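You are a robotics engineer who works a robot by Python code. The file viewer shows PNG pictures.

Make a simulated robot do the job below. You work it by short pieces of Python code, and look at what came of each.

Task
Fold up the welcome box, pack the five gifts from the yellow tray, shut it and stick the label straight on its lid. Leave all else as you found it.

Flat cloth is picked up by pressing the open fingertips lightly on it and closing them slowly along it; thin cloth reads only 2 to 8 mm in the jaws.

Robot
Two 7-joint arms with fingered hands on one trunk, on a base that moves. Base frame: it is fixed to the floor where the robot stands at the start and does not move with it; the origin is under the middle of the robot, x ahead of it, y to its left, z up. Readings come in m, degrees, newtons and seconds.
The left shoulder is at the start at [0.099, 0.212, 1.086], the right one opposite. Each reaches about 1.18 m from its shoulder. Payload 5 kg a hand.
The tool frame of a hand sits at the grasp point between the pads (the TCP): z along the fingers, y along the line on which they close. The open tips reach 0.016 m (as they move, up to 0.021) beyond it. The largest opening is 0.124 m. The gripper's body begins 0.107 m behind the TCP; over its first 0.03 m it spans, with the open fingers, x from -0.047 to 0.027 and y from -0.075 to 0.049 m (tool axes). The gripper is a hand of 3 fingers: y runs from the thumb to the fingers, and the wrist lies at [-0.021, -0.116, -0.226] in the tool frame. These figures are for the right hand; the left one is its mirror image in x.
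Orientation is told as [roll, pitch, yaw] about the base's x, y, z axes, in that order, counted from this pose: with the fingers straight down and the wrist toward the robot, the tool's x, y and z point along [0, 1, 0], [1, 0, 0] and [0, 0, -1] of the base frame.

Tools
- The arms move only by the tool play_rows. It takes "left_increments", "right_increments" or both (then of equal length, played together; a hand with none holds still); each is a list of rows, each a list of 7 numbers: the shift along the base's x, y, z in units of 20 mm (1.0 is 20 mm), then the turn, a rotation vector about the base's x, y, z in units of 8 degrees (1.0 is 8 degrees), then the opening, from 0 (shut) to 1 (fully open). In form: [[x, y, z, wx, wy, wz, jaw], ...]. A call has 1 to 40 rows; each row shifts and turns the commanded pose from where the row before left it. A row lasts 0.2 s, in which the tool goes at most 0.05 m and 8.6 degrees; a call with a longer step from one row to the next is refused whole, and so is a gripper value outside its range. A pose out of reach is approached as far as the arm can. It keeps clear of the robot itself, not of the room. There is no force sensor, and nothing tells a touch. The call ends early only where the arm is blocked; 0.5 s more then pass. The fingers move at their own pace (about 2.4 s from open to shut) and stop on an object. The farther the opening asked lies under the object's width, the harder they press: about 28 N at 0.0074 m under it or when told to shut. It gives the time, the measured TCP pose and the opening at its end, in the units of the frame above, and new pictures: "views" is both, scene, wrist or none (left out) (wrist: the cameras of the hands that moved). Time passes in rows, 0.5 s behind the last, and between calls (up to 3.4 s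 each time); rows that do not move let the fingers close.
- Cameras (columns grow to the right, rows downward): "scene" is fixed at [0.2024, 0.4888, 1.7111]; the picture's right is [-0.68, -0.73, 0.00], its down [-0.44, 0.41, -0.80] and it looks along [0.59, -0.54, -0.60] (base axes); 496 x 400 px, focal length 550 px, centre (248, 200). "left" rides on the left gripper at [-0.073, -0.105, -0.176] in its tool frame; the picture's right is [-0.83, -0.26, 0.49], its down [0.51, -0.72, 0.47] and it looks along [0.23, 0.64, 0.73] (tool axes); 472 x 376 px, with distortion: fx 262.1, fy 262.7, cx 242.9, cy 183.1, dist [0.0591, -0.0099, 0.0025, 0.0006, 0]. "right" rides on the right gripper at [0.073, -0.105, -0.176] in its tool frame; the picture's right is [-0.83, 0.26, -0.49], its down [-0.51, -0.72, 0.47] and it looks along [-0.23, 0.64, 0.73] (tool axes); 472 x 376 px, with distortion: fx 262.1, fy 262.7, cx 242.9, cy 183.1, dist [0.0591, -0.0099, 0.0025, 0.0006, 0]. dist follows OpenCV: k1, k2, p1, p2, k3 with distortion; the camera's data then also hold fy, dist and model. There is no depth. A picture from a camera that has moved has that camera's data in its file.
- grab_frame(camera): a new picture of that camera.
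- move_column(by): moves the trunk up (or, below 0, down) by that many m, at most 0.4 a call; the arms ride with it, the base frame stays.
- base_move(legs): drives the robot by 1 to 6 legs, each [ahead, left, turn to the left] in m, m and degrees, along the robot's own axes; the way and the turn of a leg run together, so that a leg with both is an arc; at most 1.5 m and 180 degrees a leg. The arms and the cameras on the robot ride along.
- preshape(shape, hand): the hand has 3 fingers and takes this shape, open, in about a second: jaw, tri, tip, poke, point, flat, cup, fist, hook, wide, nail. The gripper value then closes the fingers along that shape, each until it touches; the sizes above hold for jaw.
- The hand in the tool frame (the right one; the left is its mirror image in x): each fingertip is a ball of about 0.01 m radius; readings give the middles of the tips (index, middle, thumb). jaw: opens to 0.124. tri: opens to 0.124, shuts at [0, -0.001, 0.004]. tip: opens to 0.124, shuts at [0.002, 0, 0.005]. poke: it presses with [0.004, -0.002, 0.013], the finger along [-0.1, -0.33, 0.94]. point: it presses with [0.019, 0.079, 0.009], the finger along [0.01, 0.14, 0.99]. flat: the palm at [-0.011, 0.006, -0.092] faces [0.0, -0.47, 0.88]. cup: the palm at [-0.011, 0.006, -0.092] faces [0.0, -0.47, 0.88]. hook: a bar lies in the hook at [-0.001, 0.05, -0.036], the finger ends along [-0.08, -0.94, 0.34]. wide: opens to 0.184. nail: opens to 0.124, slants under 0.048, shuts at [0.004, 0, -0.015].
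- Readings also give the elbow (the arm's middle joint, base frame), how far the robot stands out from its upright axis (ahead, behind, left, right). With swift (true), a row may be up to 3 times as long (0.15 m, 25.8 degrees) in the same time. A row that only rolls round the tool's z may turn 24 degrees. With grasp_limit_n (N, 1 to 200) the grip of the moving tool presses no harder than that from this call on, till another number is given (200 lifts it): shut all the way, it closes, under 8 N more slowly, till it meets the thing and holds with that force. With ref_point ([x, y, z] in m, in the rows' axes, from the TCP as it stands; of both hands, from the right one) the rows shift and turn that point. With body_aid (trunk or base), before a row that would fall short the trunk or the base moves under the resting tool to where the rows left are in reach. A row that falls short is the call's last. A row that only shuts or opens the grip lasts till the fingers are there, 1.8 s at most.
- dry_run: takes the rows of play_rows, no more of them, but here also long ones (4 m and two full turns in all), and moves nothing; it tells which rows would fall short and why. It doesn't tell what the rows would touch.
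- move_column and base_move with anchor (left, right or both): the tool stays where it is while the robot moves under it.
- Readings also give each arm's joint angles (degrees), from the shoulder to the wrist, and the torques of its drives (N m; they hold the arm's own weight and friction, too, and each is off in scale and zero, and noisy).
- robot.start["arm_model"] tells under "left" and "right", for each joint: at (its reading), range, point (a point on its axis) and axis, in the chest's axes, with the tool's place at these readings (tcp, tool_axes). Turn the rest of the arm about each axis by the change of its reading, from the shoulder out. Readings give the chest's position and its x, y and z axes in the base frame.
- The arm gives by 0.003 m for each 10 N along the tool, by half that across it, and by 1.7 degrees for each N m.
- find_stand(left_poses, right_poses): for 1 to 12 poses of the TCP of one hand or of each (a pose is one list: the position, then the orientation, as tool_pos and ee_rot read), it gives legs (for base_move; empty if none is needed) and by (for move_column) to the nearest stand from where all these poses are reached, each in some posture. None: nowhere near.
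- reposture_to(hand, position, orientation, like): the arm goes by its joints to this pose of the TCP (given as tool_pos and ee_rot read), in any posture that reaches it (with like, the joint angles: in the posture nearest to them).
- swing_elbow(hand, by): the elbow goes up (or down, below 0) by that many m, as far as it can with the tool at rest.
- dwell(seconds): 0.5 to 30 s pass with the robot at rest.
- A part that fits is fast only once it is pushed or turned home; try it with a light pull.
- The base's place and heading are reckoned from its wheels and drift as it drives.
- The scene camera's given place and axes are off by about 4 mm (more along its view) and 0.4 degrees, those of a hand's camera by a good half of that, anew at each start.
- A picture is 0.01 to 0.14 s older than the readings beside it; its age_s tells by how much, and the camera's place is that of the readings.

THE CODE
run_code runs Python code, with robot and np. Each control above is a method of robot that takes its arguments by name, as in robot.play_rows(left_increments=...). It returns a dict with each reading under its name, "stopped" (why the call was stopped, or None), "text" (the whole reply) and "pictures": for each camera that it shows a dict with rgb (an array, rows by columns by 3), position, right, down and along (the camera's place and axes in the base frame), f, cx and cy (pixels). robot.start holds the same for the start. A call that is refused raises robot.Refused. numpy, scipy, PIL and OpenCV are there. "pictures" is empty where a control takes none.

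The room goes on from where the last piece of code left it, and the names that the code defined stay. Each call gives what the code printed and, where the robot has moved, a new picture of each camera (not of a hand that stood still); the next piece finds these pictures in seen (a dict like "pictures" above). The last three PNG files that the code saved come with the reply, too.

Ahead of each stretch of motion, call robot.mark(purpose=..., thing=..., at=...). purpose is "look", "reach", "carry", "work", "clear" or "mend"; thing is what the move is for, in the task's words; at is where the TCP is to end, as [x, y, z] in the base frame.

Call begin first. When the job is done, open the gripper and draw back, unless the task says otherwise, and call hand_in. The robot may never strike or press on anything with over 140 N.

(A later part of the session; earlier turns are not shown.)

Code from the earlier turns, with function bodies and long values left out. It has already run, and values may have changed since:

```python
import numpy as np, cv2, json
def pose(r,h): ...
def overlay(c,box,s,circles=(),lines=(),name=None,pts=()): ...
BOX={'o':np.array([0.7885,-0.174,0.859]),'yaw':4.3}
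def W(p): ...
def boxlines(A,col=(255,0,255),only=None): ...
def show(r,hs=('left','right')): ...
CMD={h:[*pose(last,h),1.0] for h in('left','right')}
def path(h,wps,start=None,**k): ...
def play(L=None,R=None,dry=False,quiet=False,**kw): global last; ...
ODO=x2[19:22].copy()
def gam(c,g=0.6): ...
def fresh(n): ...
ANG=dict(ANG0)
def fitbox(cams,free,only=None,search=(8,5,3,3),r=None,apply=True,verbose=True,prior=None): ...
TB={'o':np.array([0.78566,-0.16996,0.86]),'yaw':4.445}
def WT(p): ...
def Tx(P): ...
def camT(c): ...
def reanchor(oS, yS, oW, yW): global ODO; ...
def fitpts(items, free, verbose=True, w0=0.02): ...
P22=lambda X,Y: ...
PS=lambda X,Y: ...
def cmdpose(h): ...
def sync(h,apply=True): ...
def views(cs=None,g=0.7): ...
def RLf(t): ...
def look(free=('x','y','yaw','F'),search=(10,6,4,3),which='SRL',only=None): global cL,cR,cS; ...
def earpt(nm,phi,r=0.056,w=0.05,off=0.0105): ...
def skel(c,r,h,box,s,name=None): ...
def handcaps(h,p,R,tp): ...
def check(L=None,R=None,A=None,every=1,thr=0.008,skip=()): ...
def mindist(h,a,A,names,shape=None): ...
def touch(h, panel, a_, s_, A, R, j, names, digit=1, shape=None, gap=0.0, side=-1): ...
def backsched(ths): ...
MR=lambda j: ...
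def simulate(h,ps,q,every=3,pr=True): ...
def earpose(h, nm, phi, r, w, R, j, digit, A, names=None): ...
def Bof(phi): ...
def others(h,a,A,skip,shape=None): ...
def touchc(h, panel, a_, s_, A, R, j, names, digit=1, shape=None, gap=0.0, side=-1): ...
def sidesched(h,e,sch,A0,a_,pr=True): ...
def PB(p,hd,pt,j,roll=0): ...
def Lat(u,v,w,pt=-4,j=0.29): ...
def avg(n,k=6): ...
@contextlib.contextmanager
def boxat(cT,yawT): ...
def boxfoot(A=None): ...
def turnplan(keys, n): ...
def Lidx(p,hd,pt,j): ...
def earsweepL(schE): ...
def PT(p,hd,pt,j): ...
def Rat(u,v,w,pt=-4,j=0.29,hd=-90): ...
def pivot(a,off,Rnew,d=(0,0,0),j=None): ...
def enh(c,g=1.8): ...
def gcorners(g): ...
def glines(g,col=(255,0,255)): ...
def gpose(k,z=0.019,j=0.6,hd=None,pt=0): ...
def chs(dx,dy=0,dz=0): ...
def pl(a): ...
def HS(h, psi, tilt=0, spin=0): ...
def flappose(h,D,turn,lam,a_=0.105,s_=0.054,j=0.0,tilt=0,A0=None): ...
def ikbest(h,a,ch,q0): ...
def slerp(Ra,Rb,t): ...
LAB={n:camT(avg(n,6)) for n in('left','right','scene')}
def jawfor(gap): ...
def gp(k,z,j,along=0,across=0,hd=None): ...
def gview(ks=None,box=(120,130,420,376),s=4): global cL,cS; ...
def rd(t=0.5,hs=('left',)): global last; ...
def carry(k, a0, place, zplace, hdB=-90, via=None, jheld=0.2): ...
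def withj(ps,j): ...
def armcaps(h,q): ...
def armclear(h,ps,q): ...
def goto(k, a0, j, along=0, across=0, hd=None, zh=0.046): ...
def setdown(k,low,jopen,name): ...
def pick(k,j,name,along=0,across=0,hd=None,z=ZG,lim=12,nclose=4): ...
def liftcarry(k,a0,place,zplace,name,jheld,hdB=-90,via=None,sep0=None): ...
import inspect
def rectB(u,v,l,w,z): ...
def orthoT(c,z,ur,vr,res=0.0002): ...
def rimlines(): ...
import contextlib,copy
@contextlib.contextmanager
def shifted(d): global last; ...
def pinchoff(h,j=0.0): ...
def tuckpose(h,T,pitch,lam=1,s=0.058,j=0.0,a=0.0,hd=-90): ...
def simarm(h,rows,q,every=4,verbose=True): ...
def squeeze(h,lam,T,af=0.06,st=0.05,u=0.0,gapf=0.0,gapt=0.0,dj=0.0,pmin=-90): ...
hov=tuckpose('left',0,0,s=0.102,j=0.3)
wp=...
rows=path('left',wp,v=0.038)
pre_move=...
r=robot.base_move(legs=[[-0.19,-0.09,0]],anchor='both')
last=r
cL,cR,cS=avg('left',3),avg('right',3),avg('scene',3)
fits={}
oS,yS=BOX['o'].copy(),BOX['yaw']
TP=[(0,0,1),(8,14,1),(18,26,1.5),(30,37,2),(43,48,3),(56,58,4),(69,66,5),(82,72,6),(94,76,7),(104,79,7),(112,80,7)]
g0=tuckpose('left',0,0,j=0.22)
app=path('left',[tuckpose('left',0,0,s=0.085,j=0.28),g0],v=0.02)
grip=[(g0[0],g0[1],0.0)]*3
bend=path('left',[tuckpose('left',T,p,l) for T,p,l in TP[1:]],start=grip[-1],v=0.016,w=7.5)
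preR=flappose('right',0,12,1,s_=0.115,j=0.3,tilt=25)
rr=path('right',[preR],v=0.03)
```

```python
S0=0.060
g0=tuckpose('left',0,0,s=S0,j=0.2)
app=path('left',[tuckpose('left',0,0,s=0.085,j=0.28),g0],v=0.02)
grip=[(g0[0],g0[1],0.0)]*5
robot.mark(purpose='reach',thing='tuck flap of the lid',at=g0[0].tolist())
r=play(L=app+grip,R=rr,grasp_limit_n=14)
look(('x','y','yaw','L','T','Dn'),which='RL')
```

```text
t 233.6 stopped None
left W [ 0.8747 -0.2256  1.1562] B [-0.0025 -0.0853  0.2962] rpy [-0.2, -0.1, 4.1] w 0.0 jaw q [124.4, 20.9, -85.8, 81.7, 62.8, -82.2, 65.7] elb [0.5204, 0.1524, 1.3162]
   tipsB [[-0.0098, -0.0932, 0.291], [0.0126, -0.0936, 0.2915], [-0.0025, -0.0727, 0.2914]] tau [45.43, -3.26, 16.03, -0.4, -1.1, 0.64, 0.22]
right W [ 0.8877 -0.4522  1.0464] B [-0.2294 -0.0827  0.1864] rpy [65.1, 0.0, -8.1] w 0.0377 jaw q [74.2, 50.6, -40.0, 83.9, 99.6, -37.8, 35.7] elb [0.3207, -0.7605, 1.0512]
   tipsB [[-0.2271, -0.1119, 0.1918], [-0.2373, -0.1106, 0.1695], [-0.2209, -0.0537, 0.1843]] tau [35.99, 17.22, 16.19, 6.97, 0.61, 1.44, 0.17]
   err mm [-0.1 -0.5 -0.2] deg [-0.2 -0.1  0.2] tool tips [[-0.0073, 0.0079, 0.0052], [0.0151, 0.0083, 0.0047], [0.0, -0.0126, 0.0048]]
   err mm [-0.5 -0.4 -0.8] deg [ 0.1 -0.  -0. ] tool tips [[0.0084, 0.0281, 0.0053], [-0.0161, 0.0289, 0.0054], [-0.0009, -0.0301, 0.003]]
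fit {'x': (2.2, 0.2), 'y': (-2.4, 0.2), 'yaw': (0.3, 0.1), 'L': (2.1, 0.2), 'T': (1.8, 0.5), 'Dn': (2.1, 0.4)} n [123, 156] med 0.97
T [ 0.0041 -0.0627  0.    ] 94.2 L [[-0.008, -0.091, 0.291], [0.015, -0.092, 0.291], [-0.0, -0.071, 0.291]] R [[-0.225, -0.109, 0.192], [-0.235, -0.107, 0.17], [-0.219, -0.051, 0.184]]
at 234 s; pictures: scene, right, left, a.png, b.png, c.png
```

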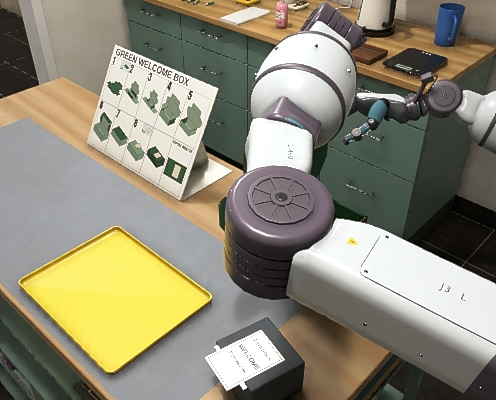

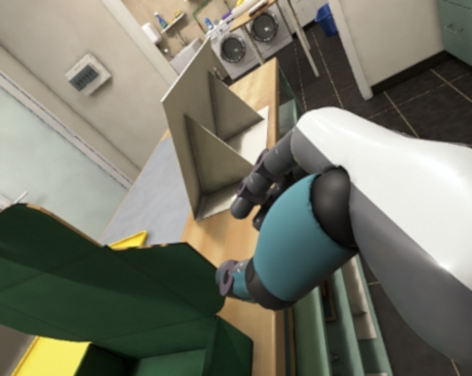

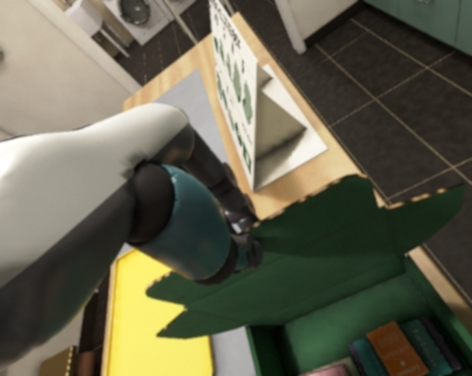

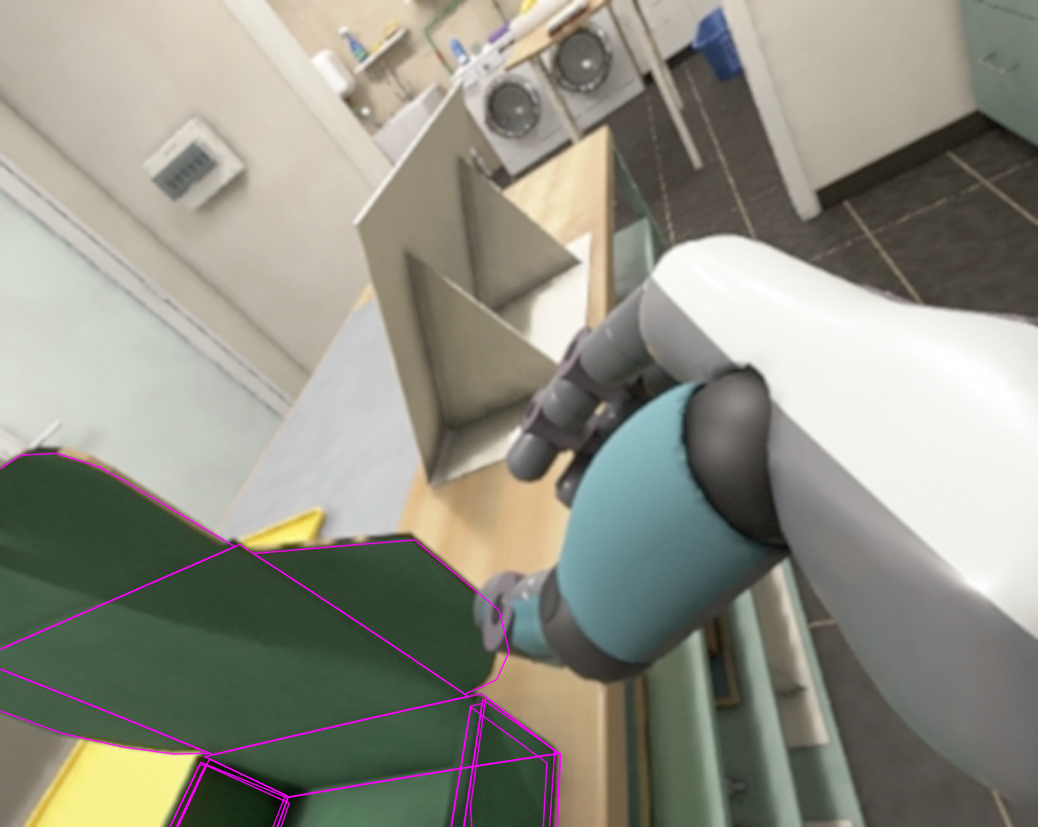

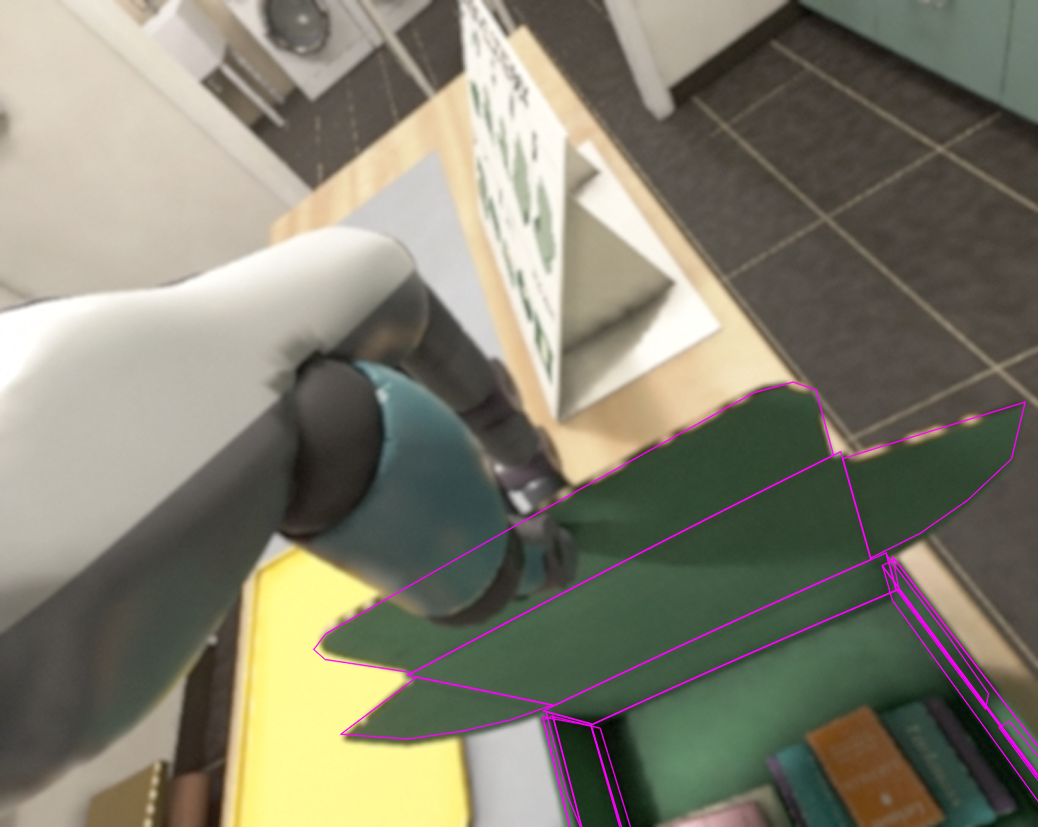

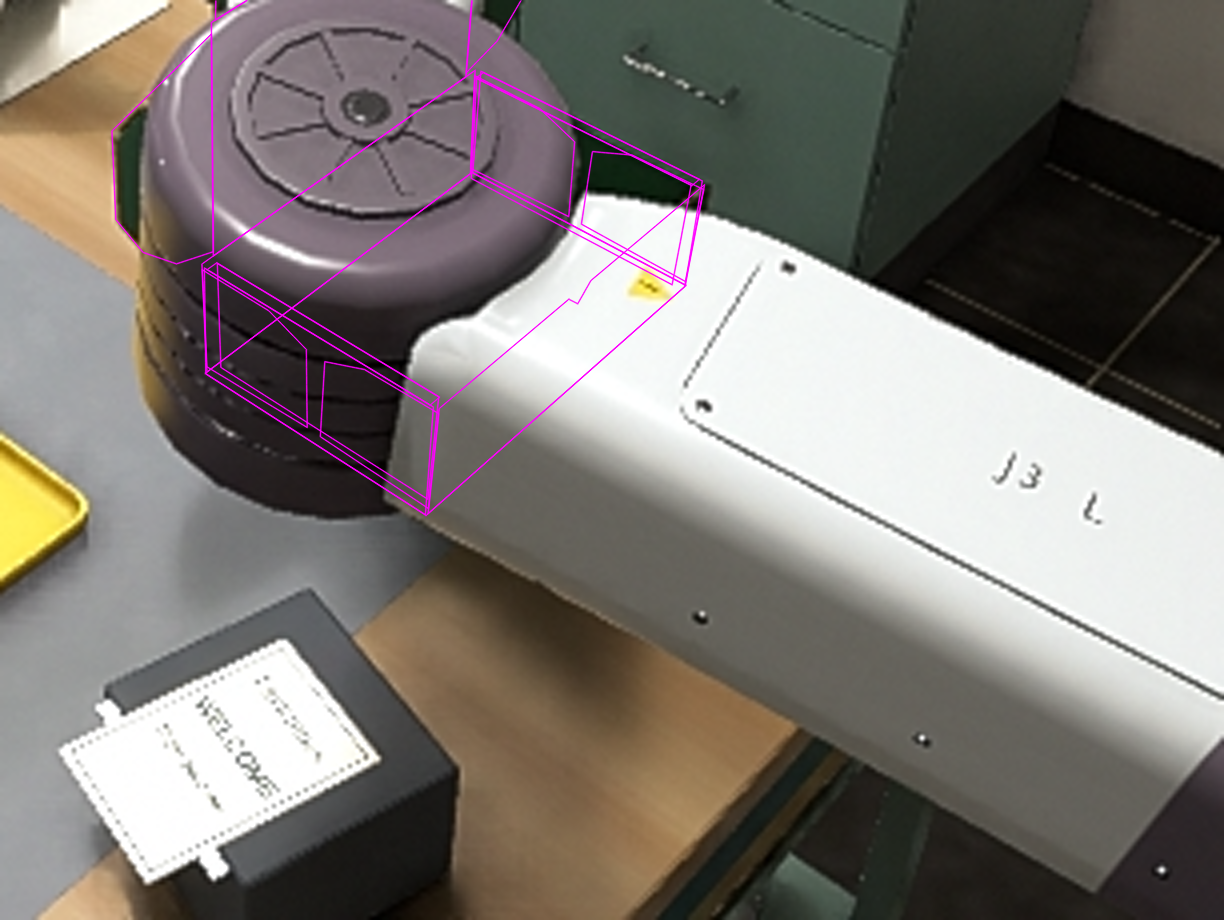

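```python
BOX['o']=oS+[0.0034,0.0006,0];BOX['yaw']=yS
TP=[(0,0,1.5),(8,14,1.5),(18,26,2),(30,37,2.5),(43,48,3),(56,58,4),(69,66,5),(82,72,6),(94,76,7),(104,79,7),(112,80,7)]
bend=path('left',[tuckpose('left',T,p,l,s=S0) for T,p,l in TP[1:7]],v=0.016,w=7.5)
robot.mark(purpose='work',thing='tuck flap of the lid',at=tuckpose('left',112,80,7,s=S0)[0].tolist())
r=play(L=bend)
ANG.update(T=62,L=5)
cL,cR,cS=fresh('left'),fresh('right'),fresh('scene')
fitbox([cR,cL],['L','T'],search=(16,10,6,3));views()
```

```text
t 236.1 stopped None
left W [ 0.8021 -0.2313  1.1157] B [-0.0022 -0.0117  0.2557] rpy [0.0, -66.5, 4.2] w 0.0 jaw q [117.5, 24.9, -110.2, 113.8, -19.0, -98.0, 107.2] elb [0.5147, 0.1897, 1.245]
   tipsB [[-0.011, -0.0196, 0.262], [0.0136, -0.0206, 0.262], [-0.0021, -0.0108, 0.246]] tau [35.84, -4.37, 13.42, 1.4, -0.59, 0.03, 0.27]
   err mm [-0.5 -0.3  3.1] deg [ 0.  -0.5  0.2] tool tips [[-0.0088, 0.0089, 0.0047], [0.0158, 0.0093, 0.0057], [0.0001, -0.0093, 0.003]]
fit {'L': (4.4, 0.1), 'T': (66.1, 0.2)} n [122, 58] med 0.9
at 236 s; pictures: scene, left, a.png, b.png, c.png
```

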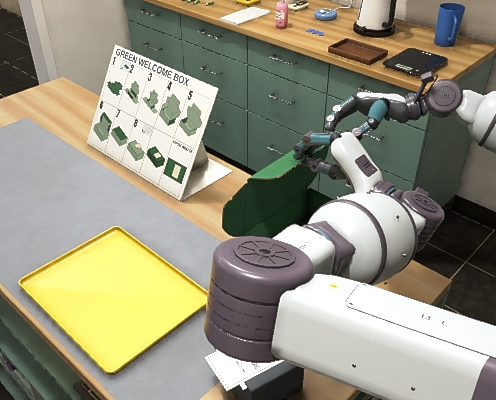

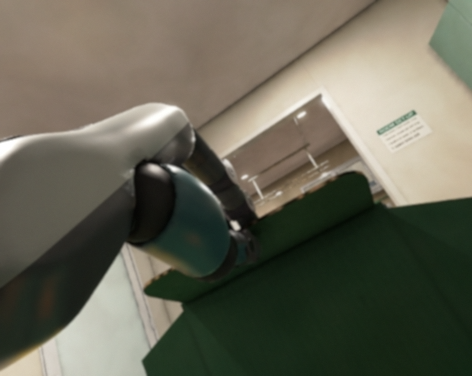

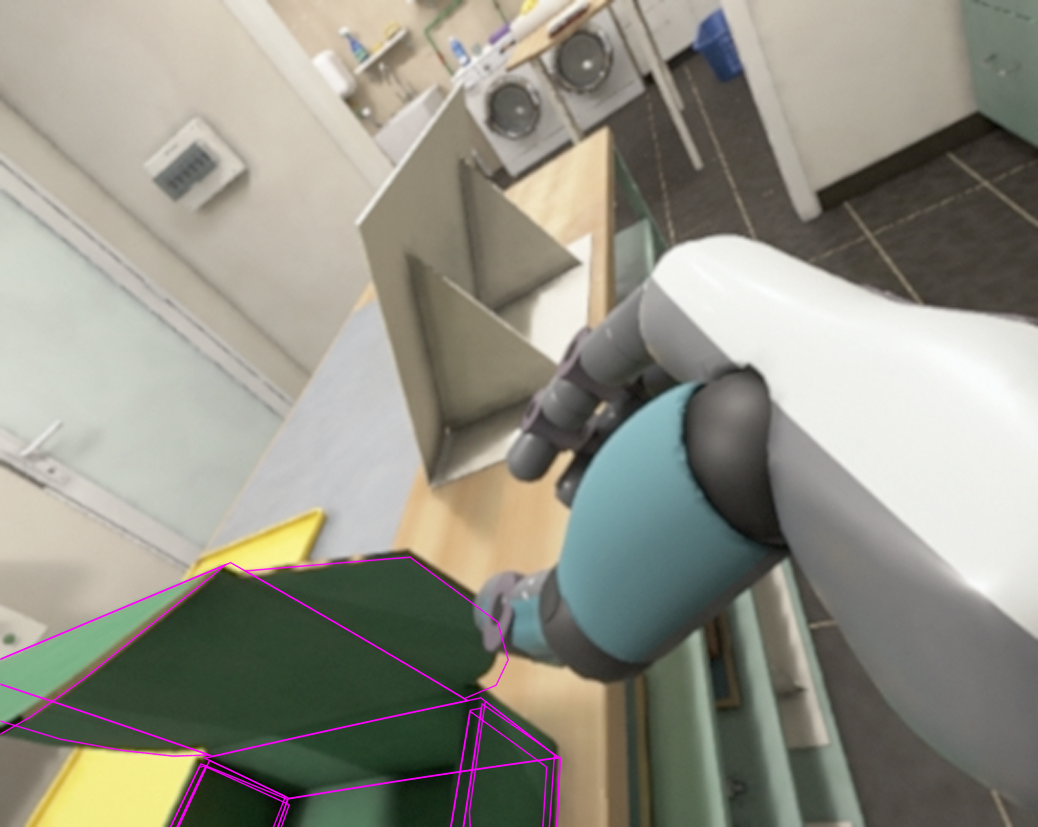

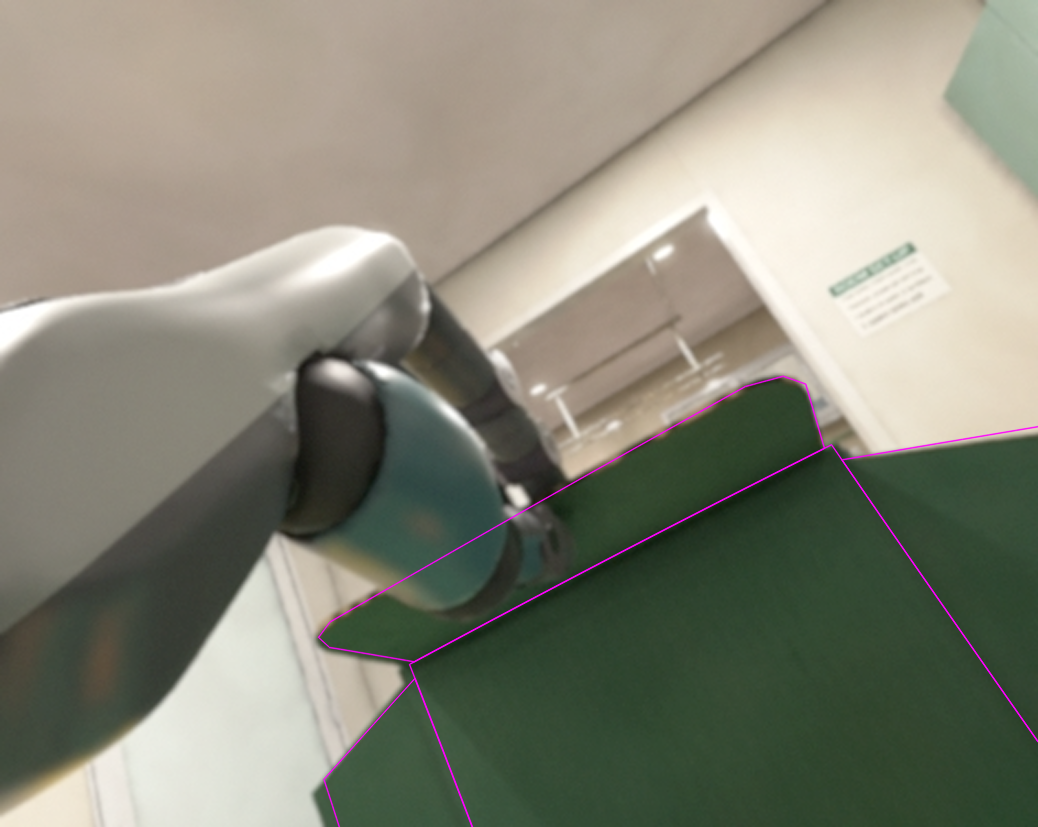

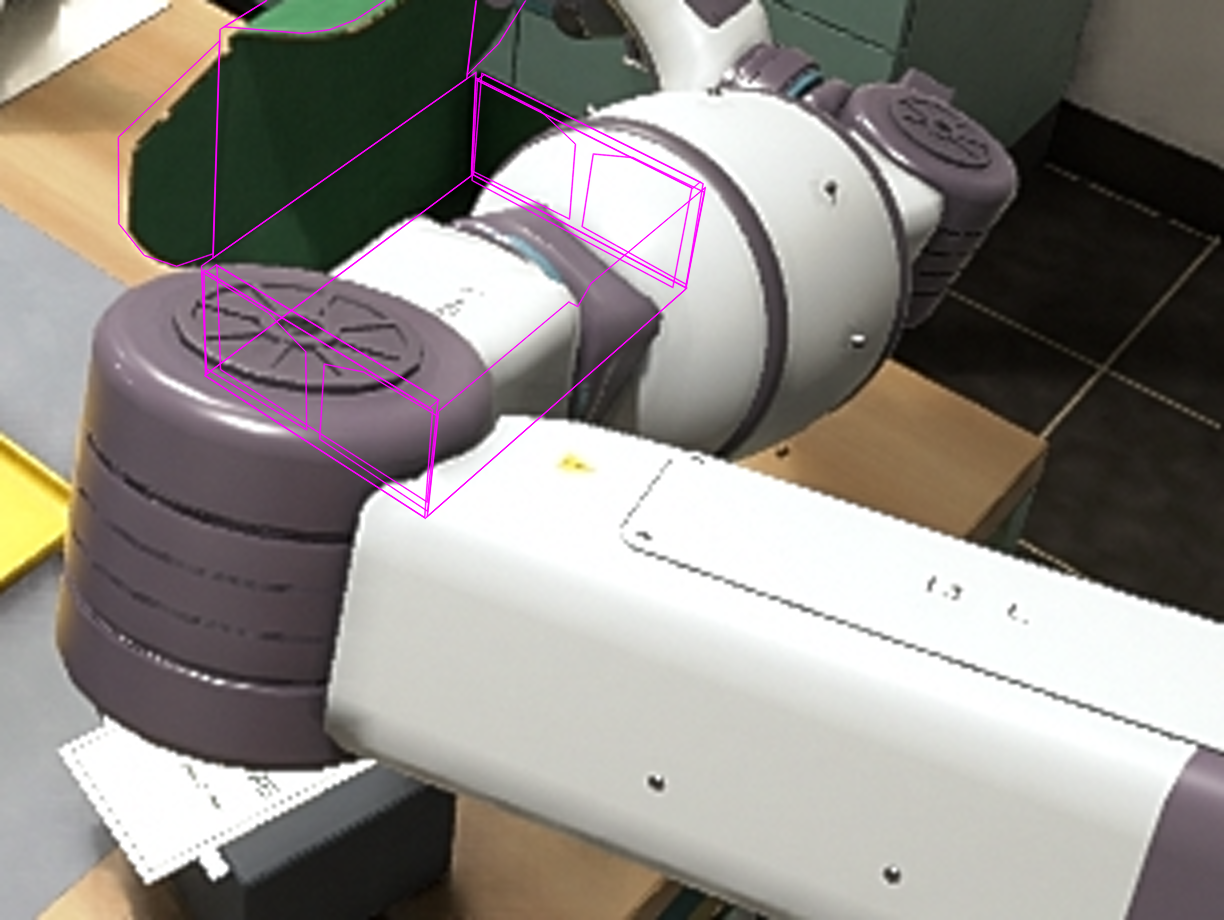

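```python
cL,cR,cS=avg('left',4),avg('right',4),avg('scene',4)
fitbox([cR,cL,cS],['x','y','yaw','L','T','Dn','Df'],search=(8,6,3),apply=False)
fitbox([cR,cL,cS],['x','y','yaw','roll','B','L','T','Dn','Df'],search=(8,6,3),apply=False)
overlay(gam(cR,0.55),(0,220,290,376),4,lines=boxlines(ANG),name='a.png');overlay(gam(cR,0.55),(0,220,290,376),4,name='b.png')
```

```text
fit {'x': (3.7, 0.3), 'y': (-0.8, 0.4), 'yaw': (0.8, 0.1), 'L': (6.1, 0.1), 'T': (64.3, 0.3), 'Dn': (2.8, 0.5), 'Df': (2.1, 0.9)} n [161, 61, 165] med 0.9
fit {'x': (3.3, 0.4), 'y': (-1.2, 0.4), 'yaw': (0.8, 0.1), 'roll': (-0.5, 0.2), 'B': (86.3, 0.5), 'L': (8.0, 0.6), 'T': (64.0, 0.4), 'Dn': (2.8, 0.5), 'Df': (1.7, 0.7)} n [167, 57, 167] med 0.84
at 236 s; pictures: a.png, b.png
```

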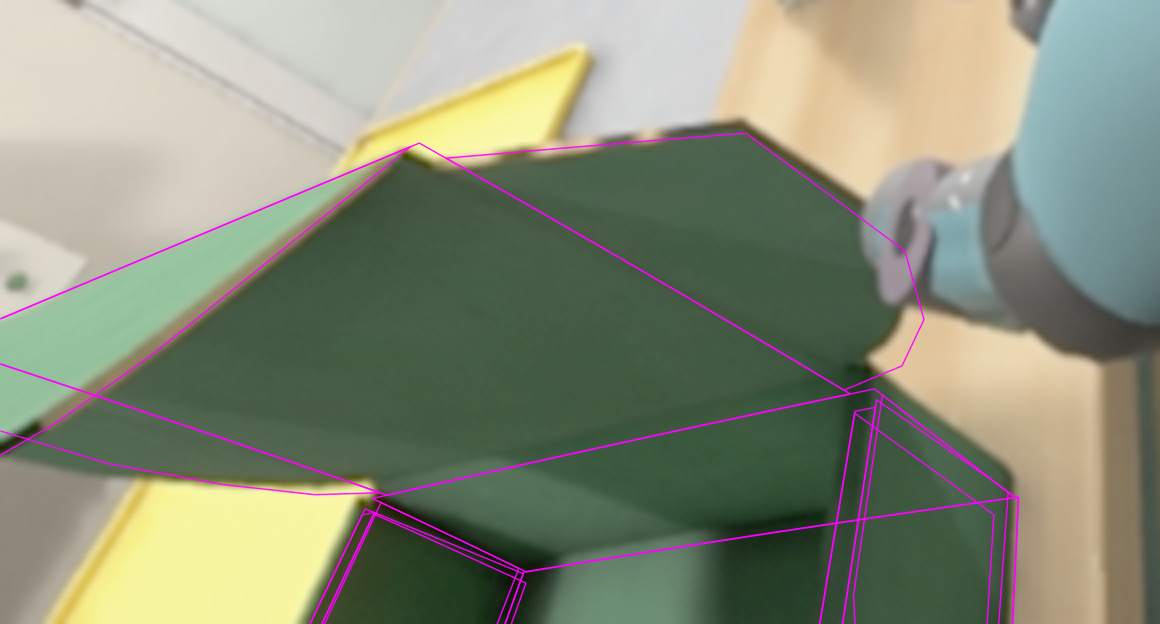

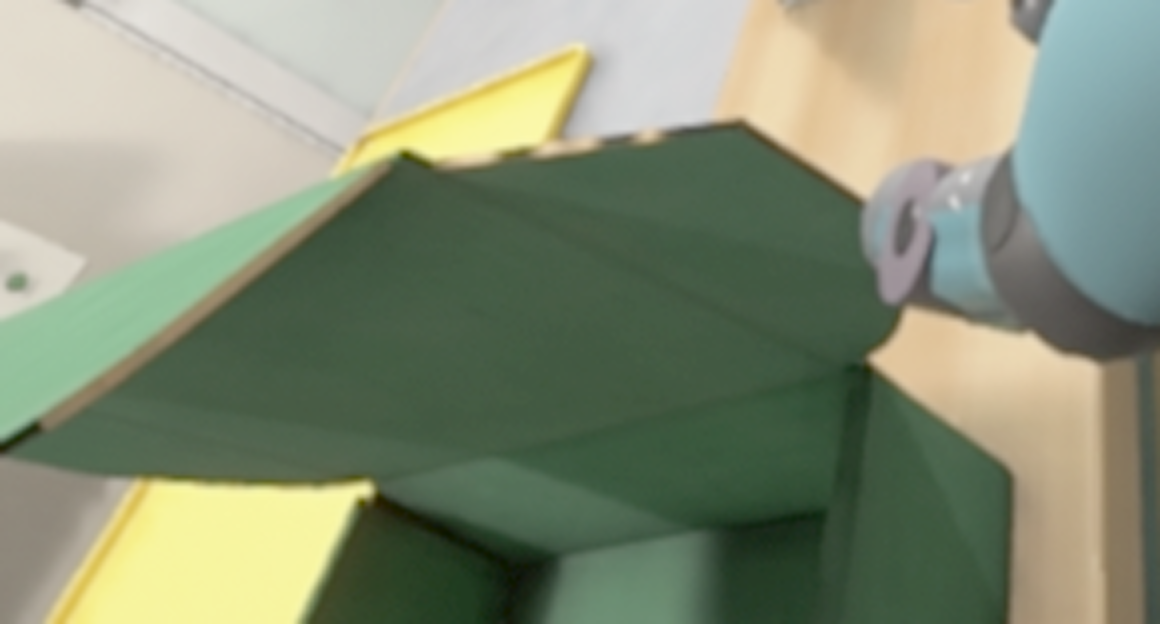

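```python
fitbox([cR,cL,cS],['x','y','yaw','L','T','Dn','Df'],search=(8,6,3))
TP2=[(78,71,7),(90,75,7.5),(101,78,8),(113,80,8)]
bend=path('left',[tuckpose('left',T,p,l,s=S0) for T,p,l in TP2],v=0.012,w=7.5)
check(L=bend,A={'T':100,'L':8},skip=('T',),thr=0.02)
r=play(L=bend)
ANG.update(T=105,L=8)
cL,cR,cS=avg('left',3),avg('right',3),avg('scene',3)
fitbox([cR,cL,cS],['x','y','yaw','L','T'],search=(16,10,6,3));views()
```

```text
fit {'x': (3.7, 0.3), 'y': (-0.8, 0.4), 'yaw': (0.8, 0.1), 'L': (6.1, 0.1), 'T': (64.3, 0.3), 'Dn': (2.8, 0.5), 'Df': (2.1, 0.9)} n [161, 61, 165] med 0.9
rows 6 worst 99 ('left', [112.0, 21.0, -118.0, 106.0, -36.0, -105.0, 113.0], [0.52, 0.16, 1.2])
t 237.8 stopped None
left W [ 0.7987 -0.2322  1.0694] B [-0.0019 -0.0047  0.2094] rpy [1.3, -81.6, 3.9] w 0.0002 jaw q [108.5, 22.2, -113.8, 105.8, -40.9, -103.7, 109.0] elb [0.5113, 0.1685, 1.1717]
   tipsB [[-0.0108, -0.0113, 0.2194], [0.0136, -0.0127, 0.2217], [-0.0013, -0.0068, 0.1964]] tau [30.32, -4.91, 8.25, 2.86, 2.05, 1.23, 0.38]
   err mm [-3.7 -0.2  6.1] deg [ 0.3 -1.6  0.3] tool tips [[-0.0089, 0.0109, 0.005], [0.0155, 0.0133, 0.0062], [0.0005, -0.0126, 0.004]]
fit {'x': (0.6, 0.2), 'y': (-0.6, 0.3), 'yaw': (-0.0, 0.1), 'L': (6.9, 0.1), 'T': (106.3, 0.3)} n [171, 45, 296] med 1.15
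at 238 s; pictures: scene, left, a.png, b.png, c.png
```

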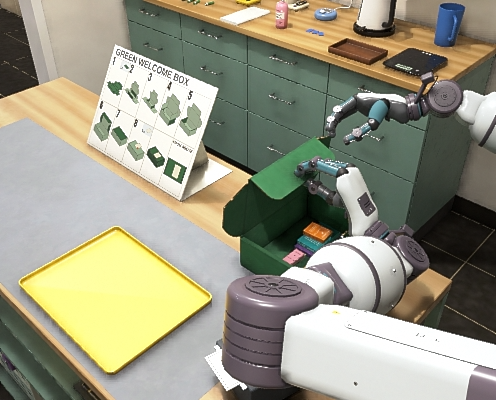

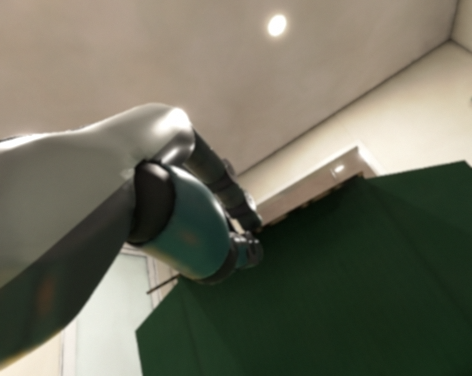

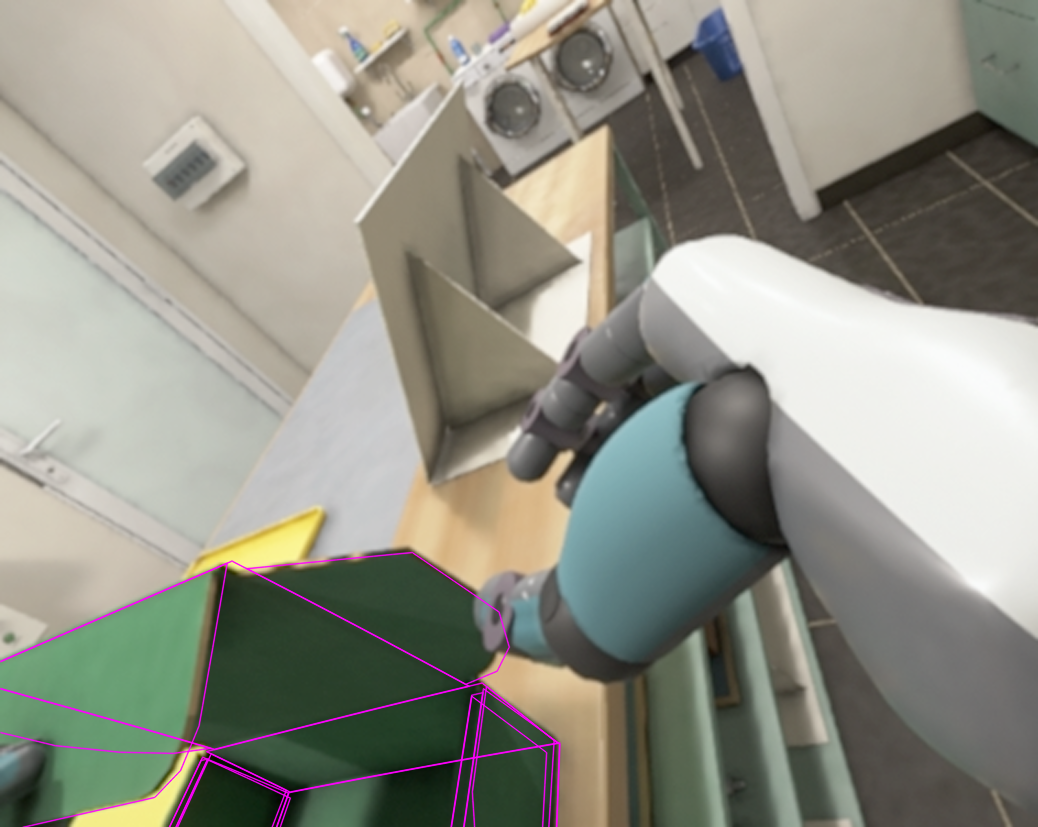

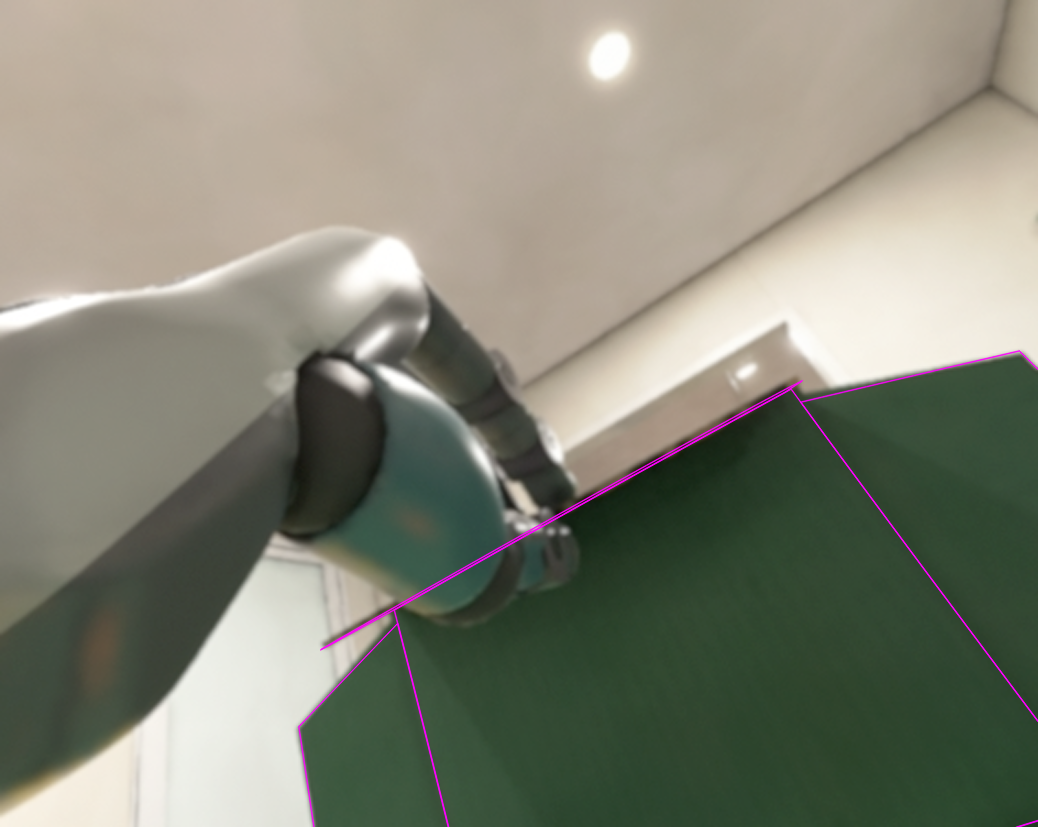

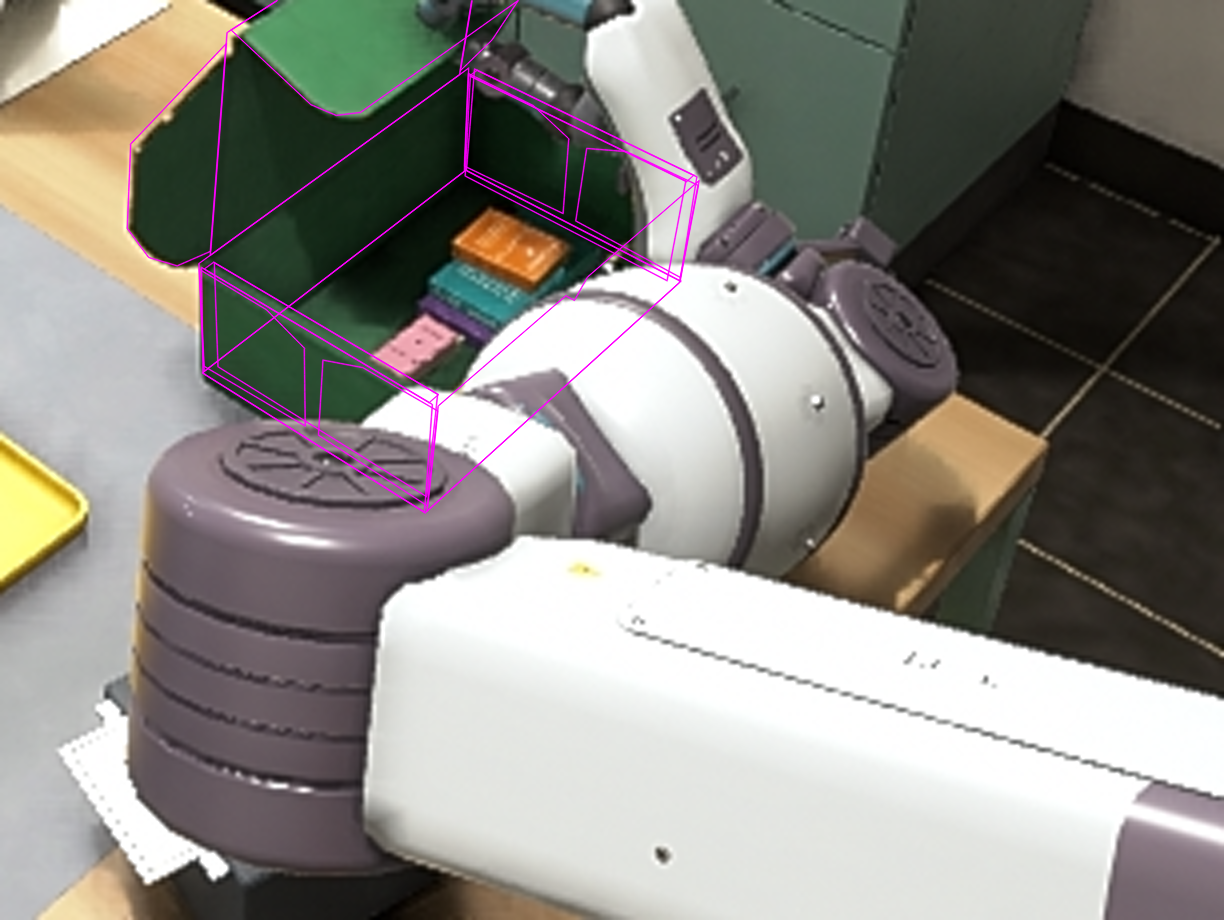

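```python
ANG.update(T=70,L=3)
rel=[tuckpose('left',98,79,7,s=S0,j=0.1),tuckpose('left',85,76,5,s=S0+0.003,j=0.25),tuckpose('left',78,72,4,s=0.085,j=0.33),tuckpose('left',76,70,4,s=0.115,j=0.33)]
preL=flappose('left',0,12,3,s_=0.112,j=0.3,tilt=25)
mid1=(W([0.09,0.05,0.24]),slerp(rel[-1][1],preL[1],0.33),0.32)
mid2=(W([0.19,0.01,0.215]),slerp(rel[-1][1],preL[1],0.72),0.3)
rows=rel[:2]+path('left',rel[2:]+[mid1,mid2,preL],start=rel[1],v=0.038,w=8.0)
check(L=rows,thr=0.015);print(simarm('left',rows,np.array(last['left_joint angles']),every=2))
play(L=rows,dry=True);
```

```text
0  L {T: (mid1, -6)}
1  L {T: (idx2, -6)}
2  L {T: (idx2, 4)}
rows 16 worst -6 ('left', [117.0, 60.0, -107.0, 99.0, 32.0, -7.0, 132.0], [0.33, 0.41, 1.24])
   0 [109.0, 23.0, -112.0, 107.0, -38.0, -102.0, 108.0] e 0.0 elb [0.51, 0.17, 1.18] wr [0.56, -0.23, 1.01] clr 0.079
   2 [111.0, 25.0, -109.0, 113.0, -30.0, -101.0, 105.0] e 0.0 elb [0.51, 0.19, 1.2] wr [0.54, -0.23, 1.06] clr 0.13
   4 [111.0, 30.0, -105.0, 122.0, -24.0, -100.0, 106.0] e 0.0 elb [0.49, 0.23, 1.2] wr [0.5, -0.2, 1.1] clr 0.159
   6 [110.0, 41.0, -101.0, 128.0, -17.0, -89.0, 115.0] e 0.0 elb [0.45, 0.3, 1.2] wr [0.49, -0.13, 1.12] clr 0.166
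   8 [109.0, 51.0, -97.0, 129.0, -9.0, -74.0, 125.0] e 0.0 elb [0.39, 0.37, 1.2] wr [0.5, -0.06, 1.14] clr 0.161
   10 [109.0, 60.0, -95.0, 126.0, -1.0, -54.0, 132.0] e 0.0 elb [0.33, 0.41, 1.21] wr [0.53, 0.02, 1.15] clr 0.15
   12 [109.0, 64.0, -94.0, 118.0, 10.0, -34.0, 135.0] e 0.0 elb [0.3, 0.43, 1.22] wr [0.58, 0.1, 1.15] clr 0.14
   14 [114.0, 61.0, -102.0, 104.0, 27.0, -13.0, 133.0] e 0.0 elb [0.32, 0.42, 1.23] wr [0.66, 0.16, 1.13] clr 0.123
   15 [117.0, 60.0, -107.0, 99.0, 32.0, -7.0, 132.0] e 0.0 elb [0.33, 0.41, 1.24] wr [0.68, 0.17, 1.12] clr 0.119
(array([ 117.45446344,   59.9595109 , -106.86289229,   99.43215575,
         32.14057865,   -7.21923834,  132.01274344]), {'margin': 11, 'err': np.float64(0.0001), 'clear': np.float64(0.079), 'dq': 11})
16 rows: every row is in reach
left fingertips at the last pose, as now bent (base frame): [[0.867, -0.004, 1.053], [0.866, 0.006, 1.03], [0.844, -0.006, 1.045]]
at 238 s; pictures: scene
```

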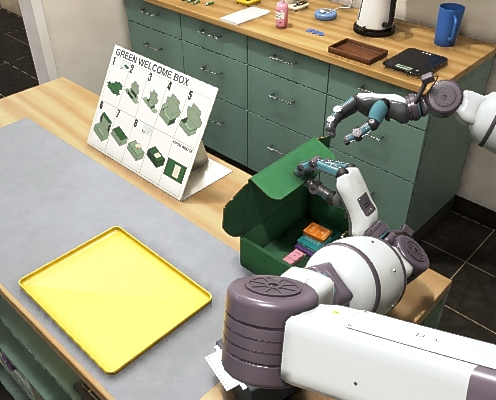

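```python
robot.mark(purpose='clear',thing='tuck flap of the lid',at=rel[-1][0].tolist())
rows=[rel[0],rel[1],tuckpose('left',79,74,4,s=S0+0.006,j=0.33)]
rows+=path('left',rel[2:]+[mid1,mid2,preL],start=rows[-1],v=0.038,w=8.0)
robot.mark(purpose='reach',thing='dust flaps of the lid',at=preL[0].tolist())
r=play(L=rows)
cL,cR,cS=avg('left',4),avg('right',4),avg('scene',4)
fitbox([cR,cL,cS],['x','y','yaw','L','T','Dn','Df'],search=(16,10,6,3));views()
for c in(cR,cL,cS): fitbox([c],['x','y','yaw','L','T'],search=(5,3),apply=False)
print(Tx(BOX['o']),BOX['yaw'])
```

```text
t 241.5 stopped None
left W [ 0.8548 -0.0024  1.0508] B [ 0.2229 -0.0795  0.1908] rpy [-65.2, 0.0, 16.8] w 0.0371 jaw q [116.1, 60.2, -104.6, 99.8, 37.1, -7.9, 126.5] elb [0.3314, 0.415, 1.2384]
   tipsB [[0.2202, -0.1082, 0.197], [0.2311, -0.1069, 0.1738], [0.2134, -0.0518, 0.1888]] tau [34.7, -4.07, 17.94, 0.75, -0.27, 1.13, 0.08]
   err mm [ 0.3 -3.1  3.6] deg [-0.2 -0.1 -0.1] tool tips [[-0.0092, 0.0275, 0.0052], [0.0164, 0.0285, 0.005], [0.0003, -0.0291, 0.0041]]
fit {'x': (-2.5, 0.2), 'y': (0.2, 0.2), 'yaw': (-0.1, 0.1), 'L': (2.2, 0.1), 'T': (67.7, 0.3), 'Dn': (3.3, 0.4), 'Df': (5.4, 0.4)} n [170, 150, 635] med 0.72
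fit {'x': (2.8, 0.3), 'y': (2.2, 0.5), 'yaw': (-0.4, 0.1), 'L': (3.0, 0.2), 'T': (66.9, 0.5)} n [180] med 0.67
fit {'x': (0.6, 0.3), 'y': (-1.1, 0.4), 'yaw': (0.1, 0.1), 'L': (2.1, 0.2), 'T': (67.9, 0.4)} n [150] med 0.55
fit {'x': (-1.7, 0.2), 'y': (1.6, 0.3), 'yaw': (0.1, 0.1), 'L': (1.9, 0.2), 'T': (68.1, 0.5)} n [624] med 0.51
[ 0.00441084 -0.06247323  0.        ] 94.80096571853133
at 242 s; pictures: scene, left, a.png, b.png, c.png
```

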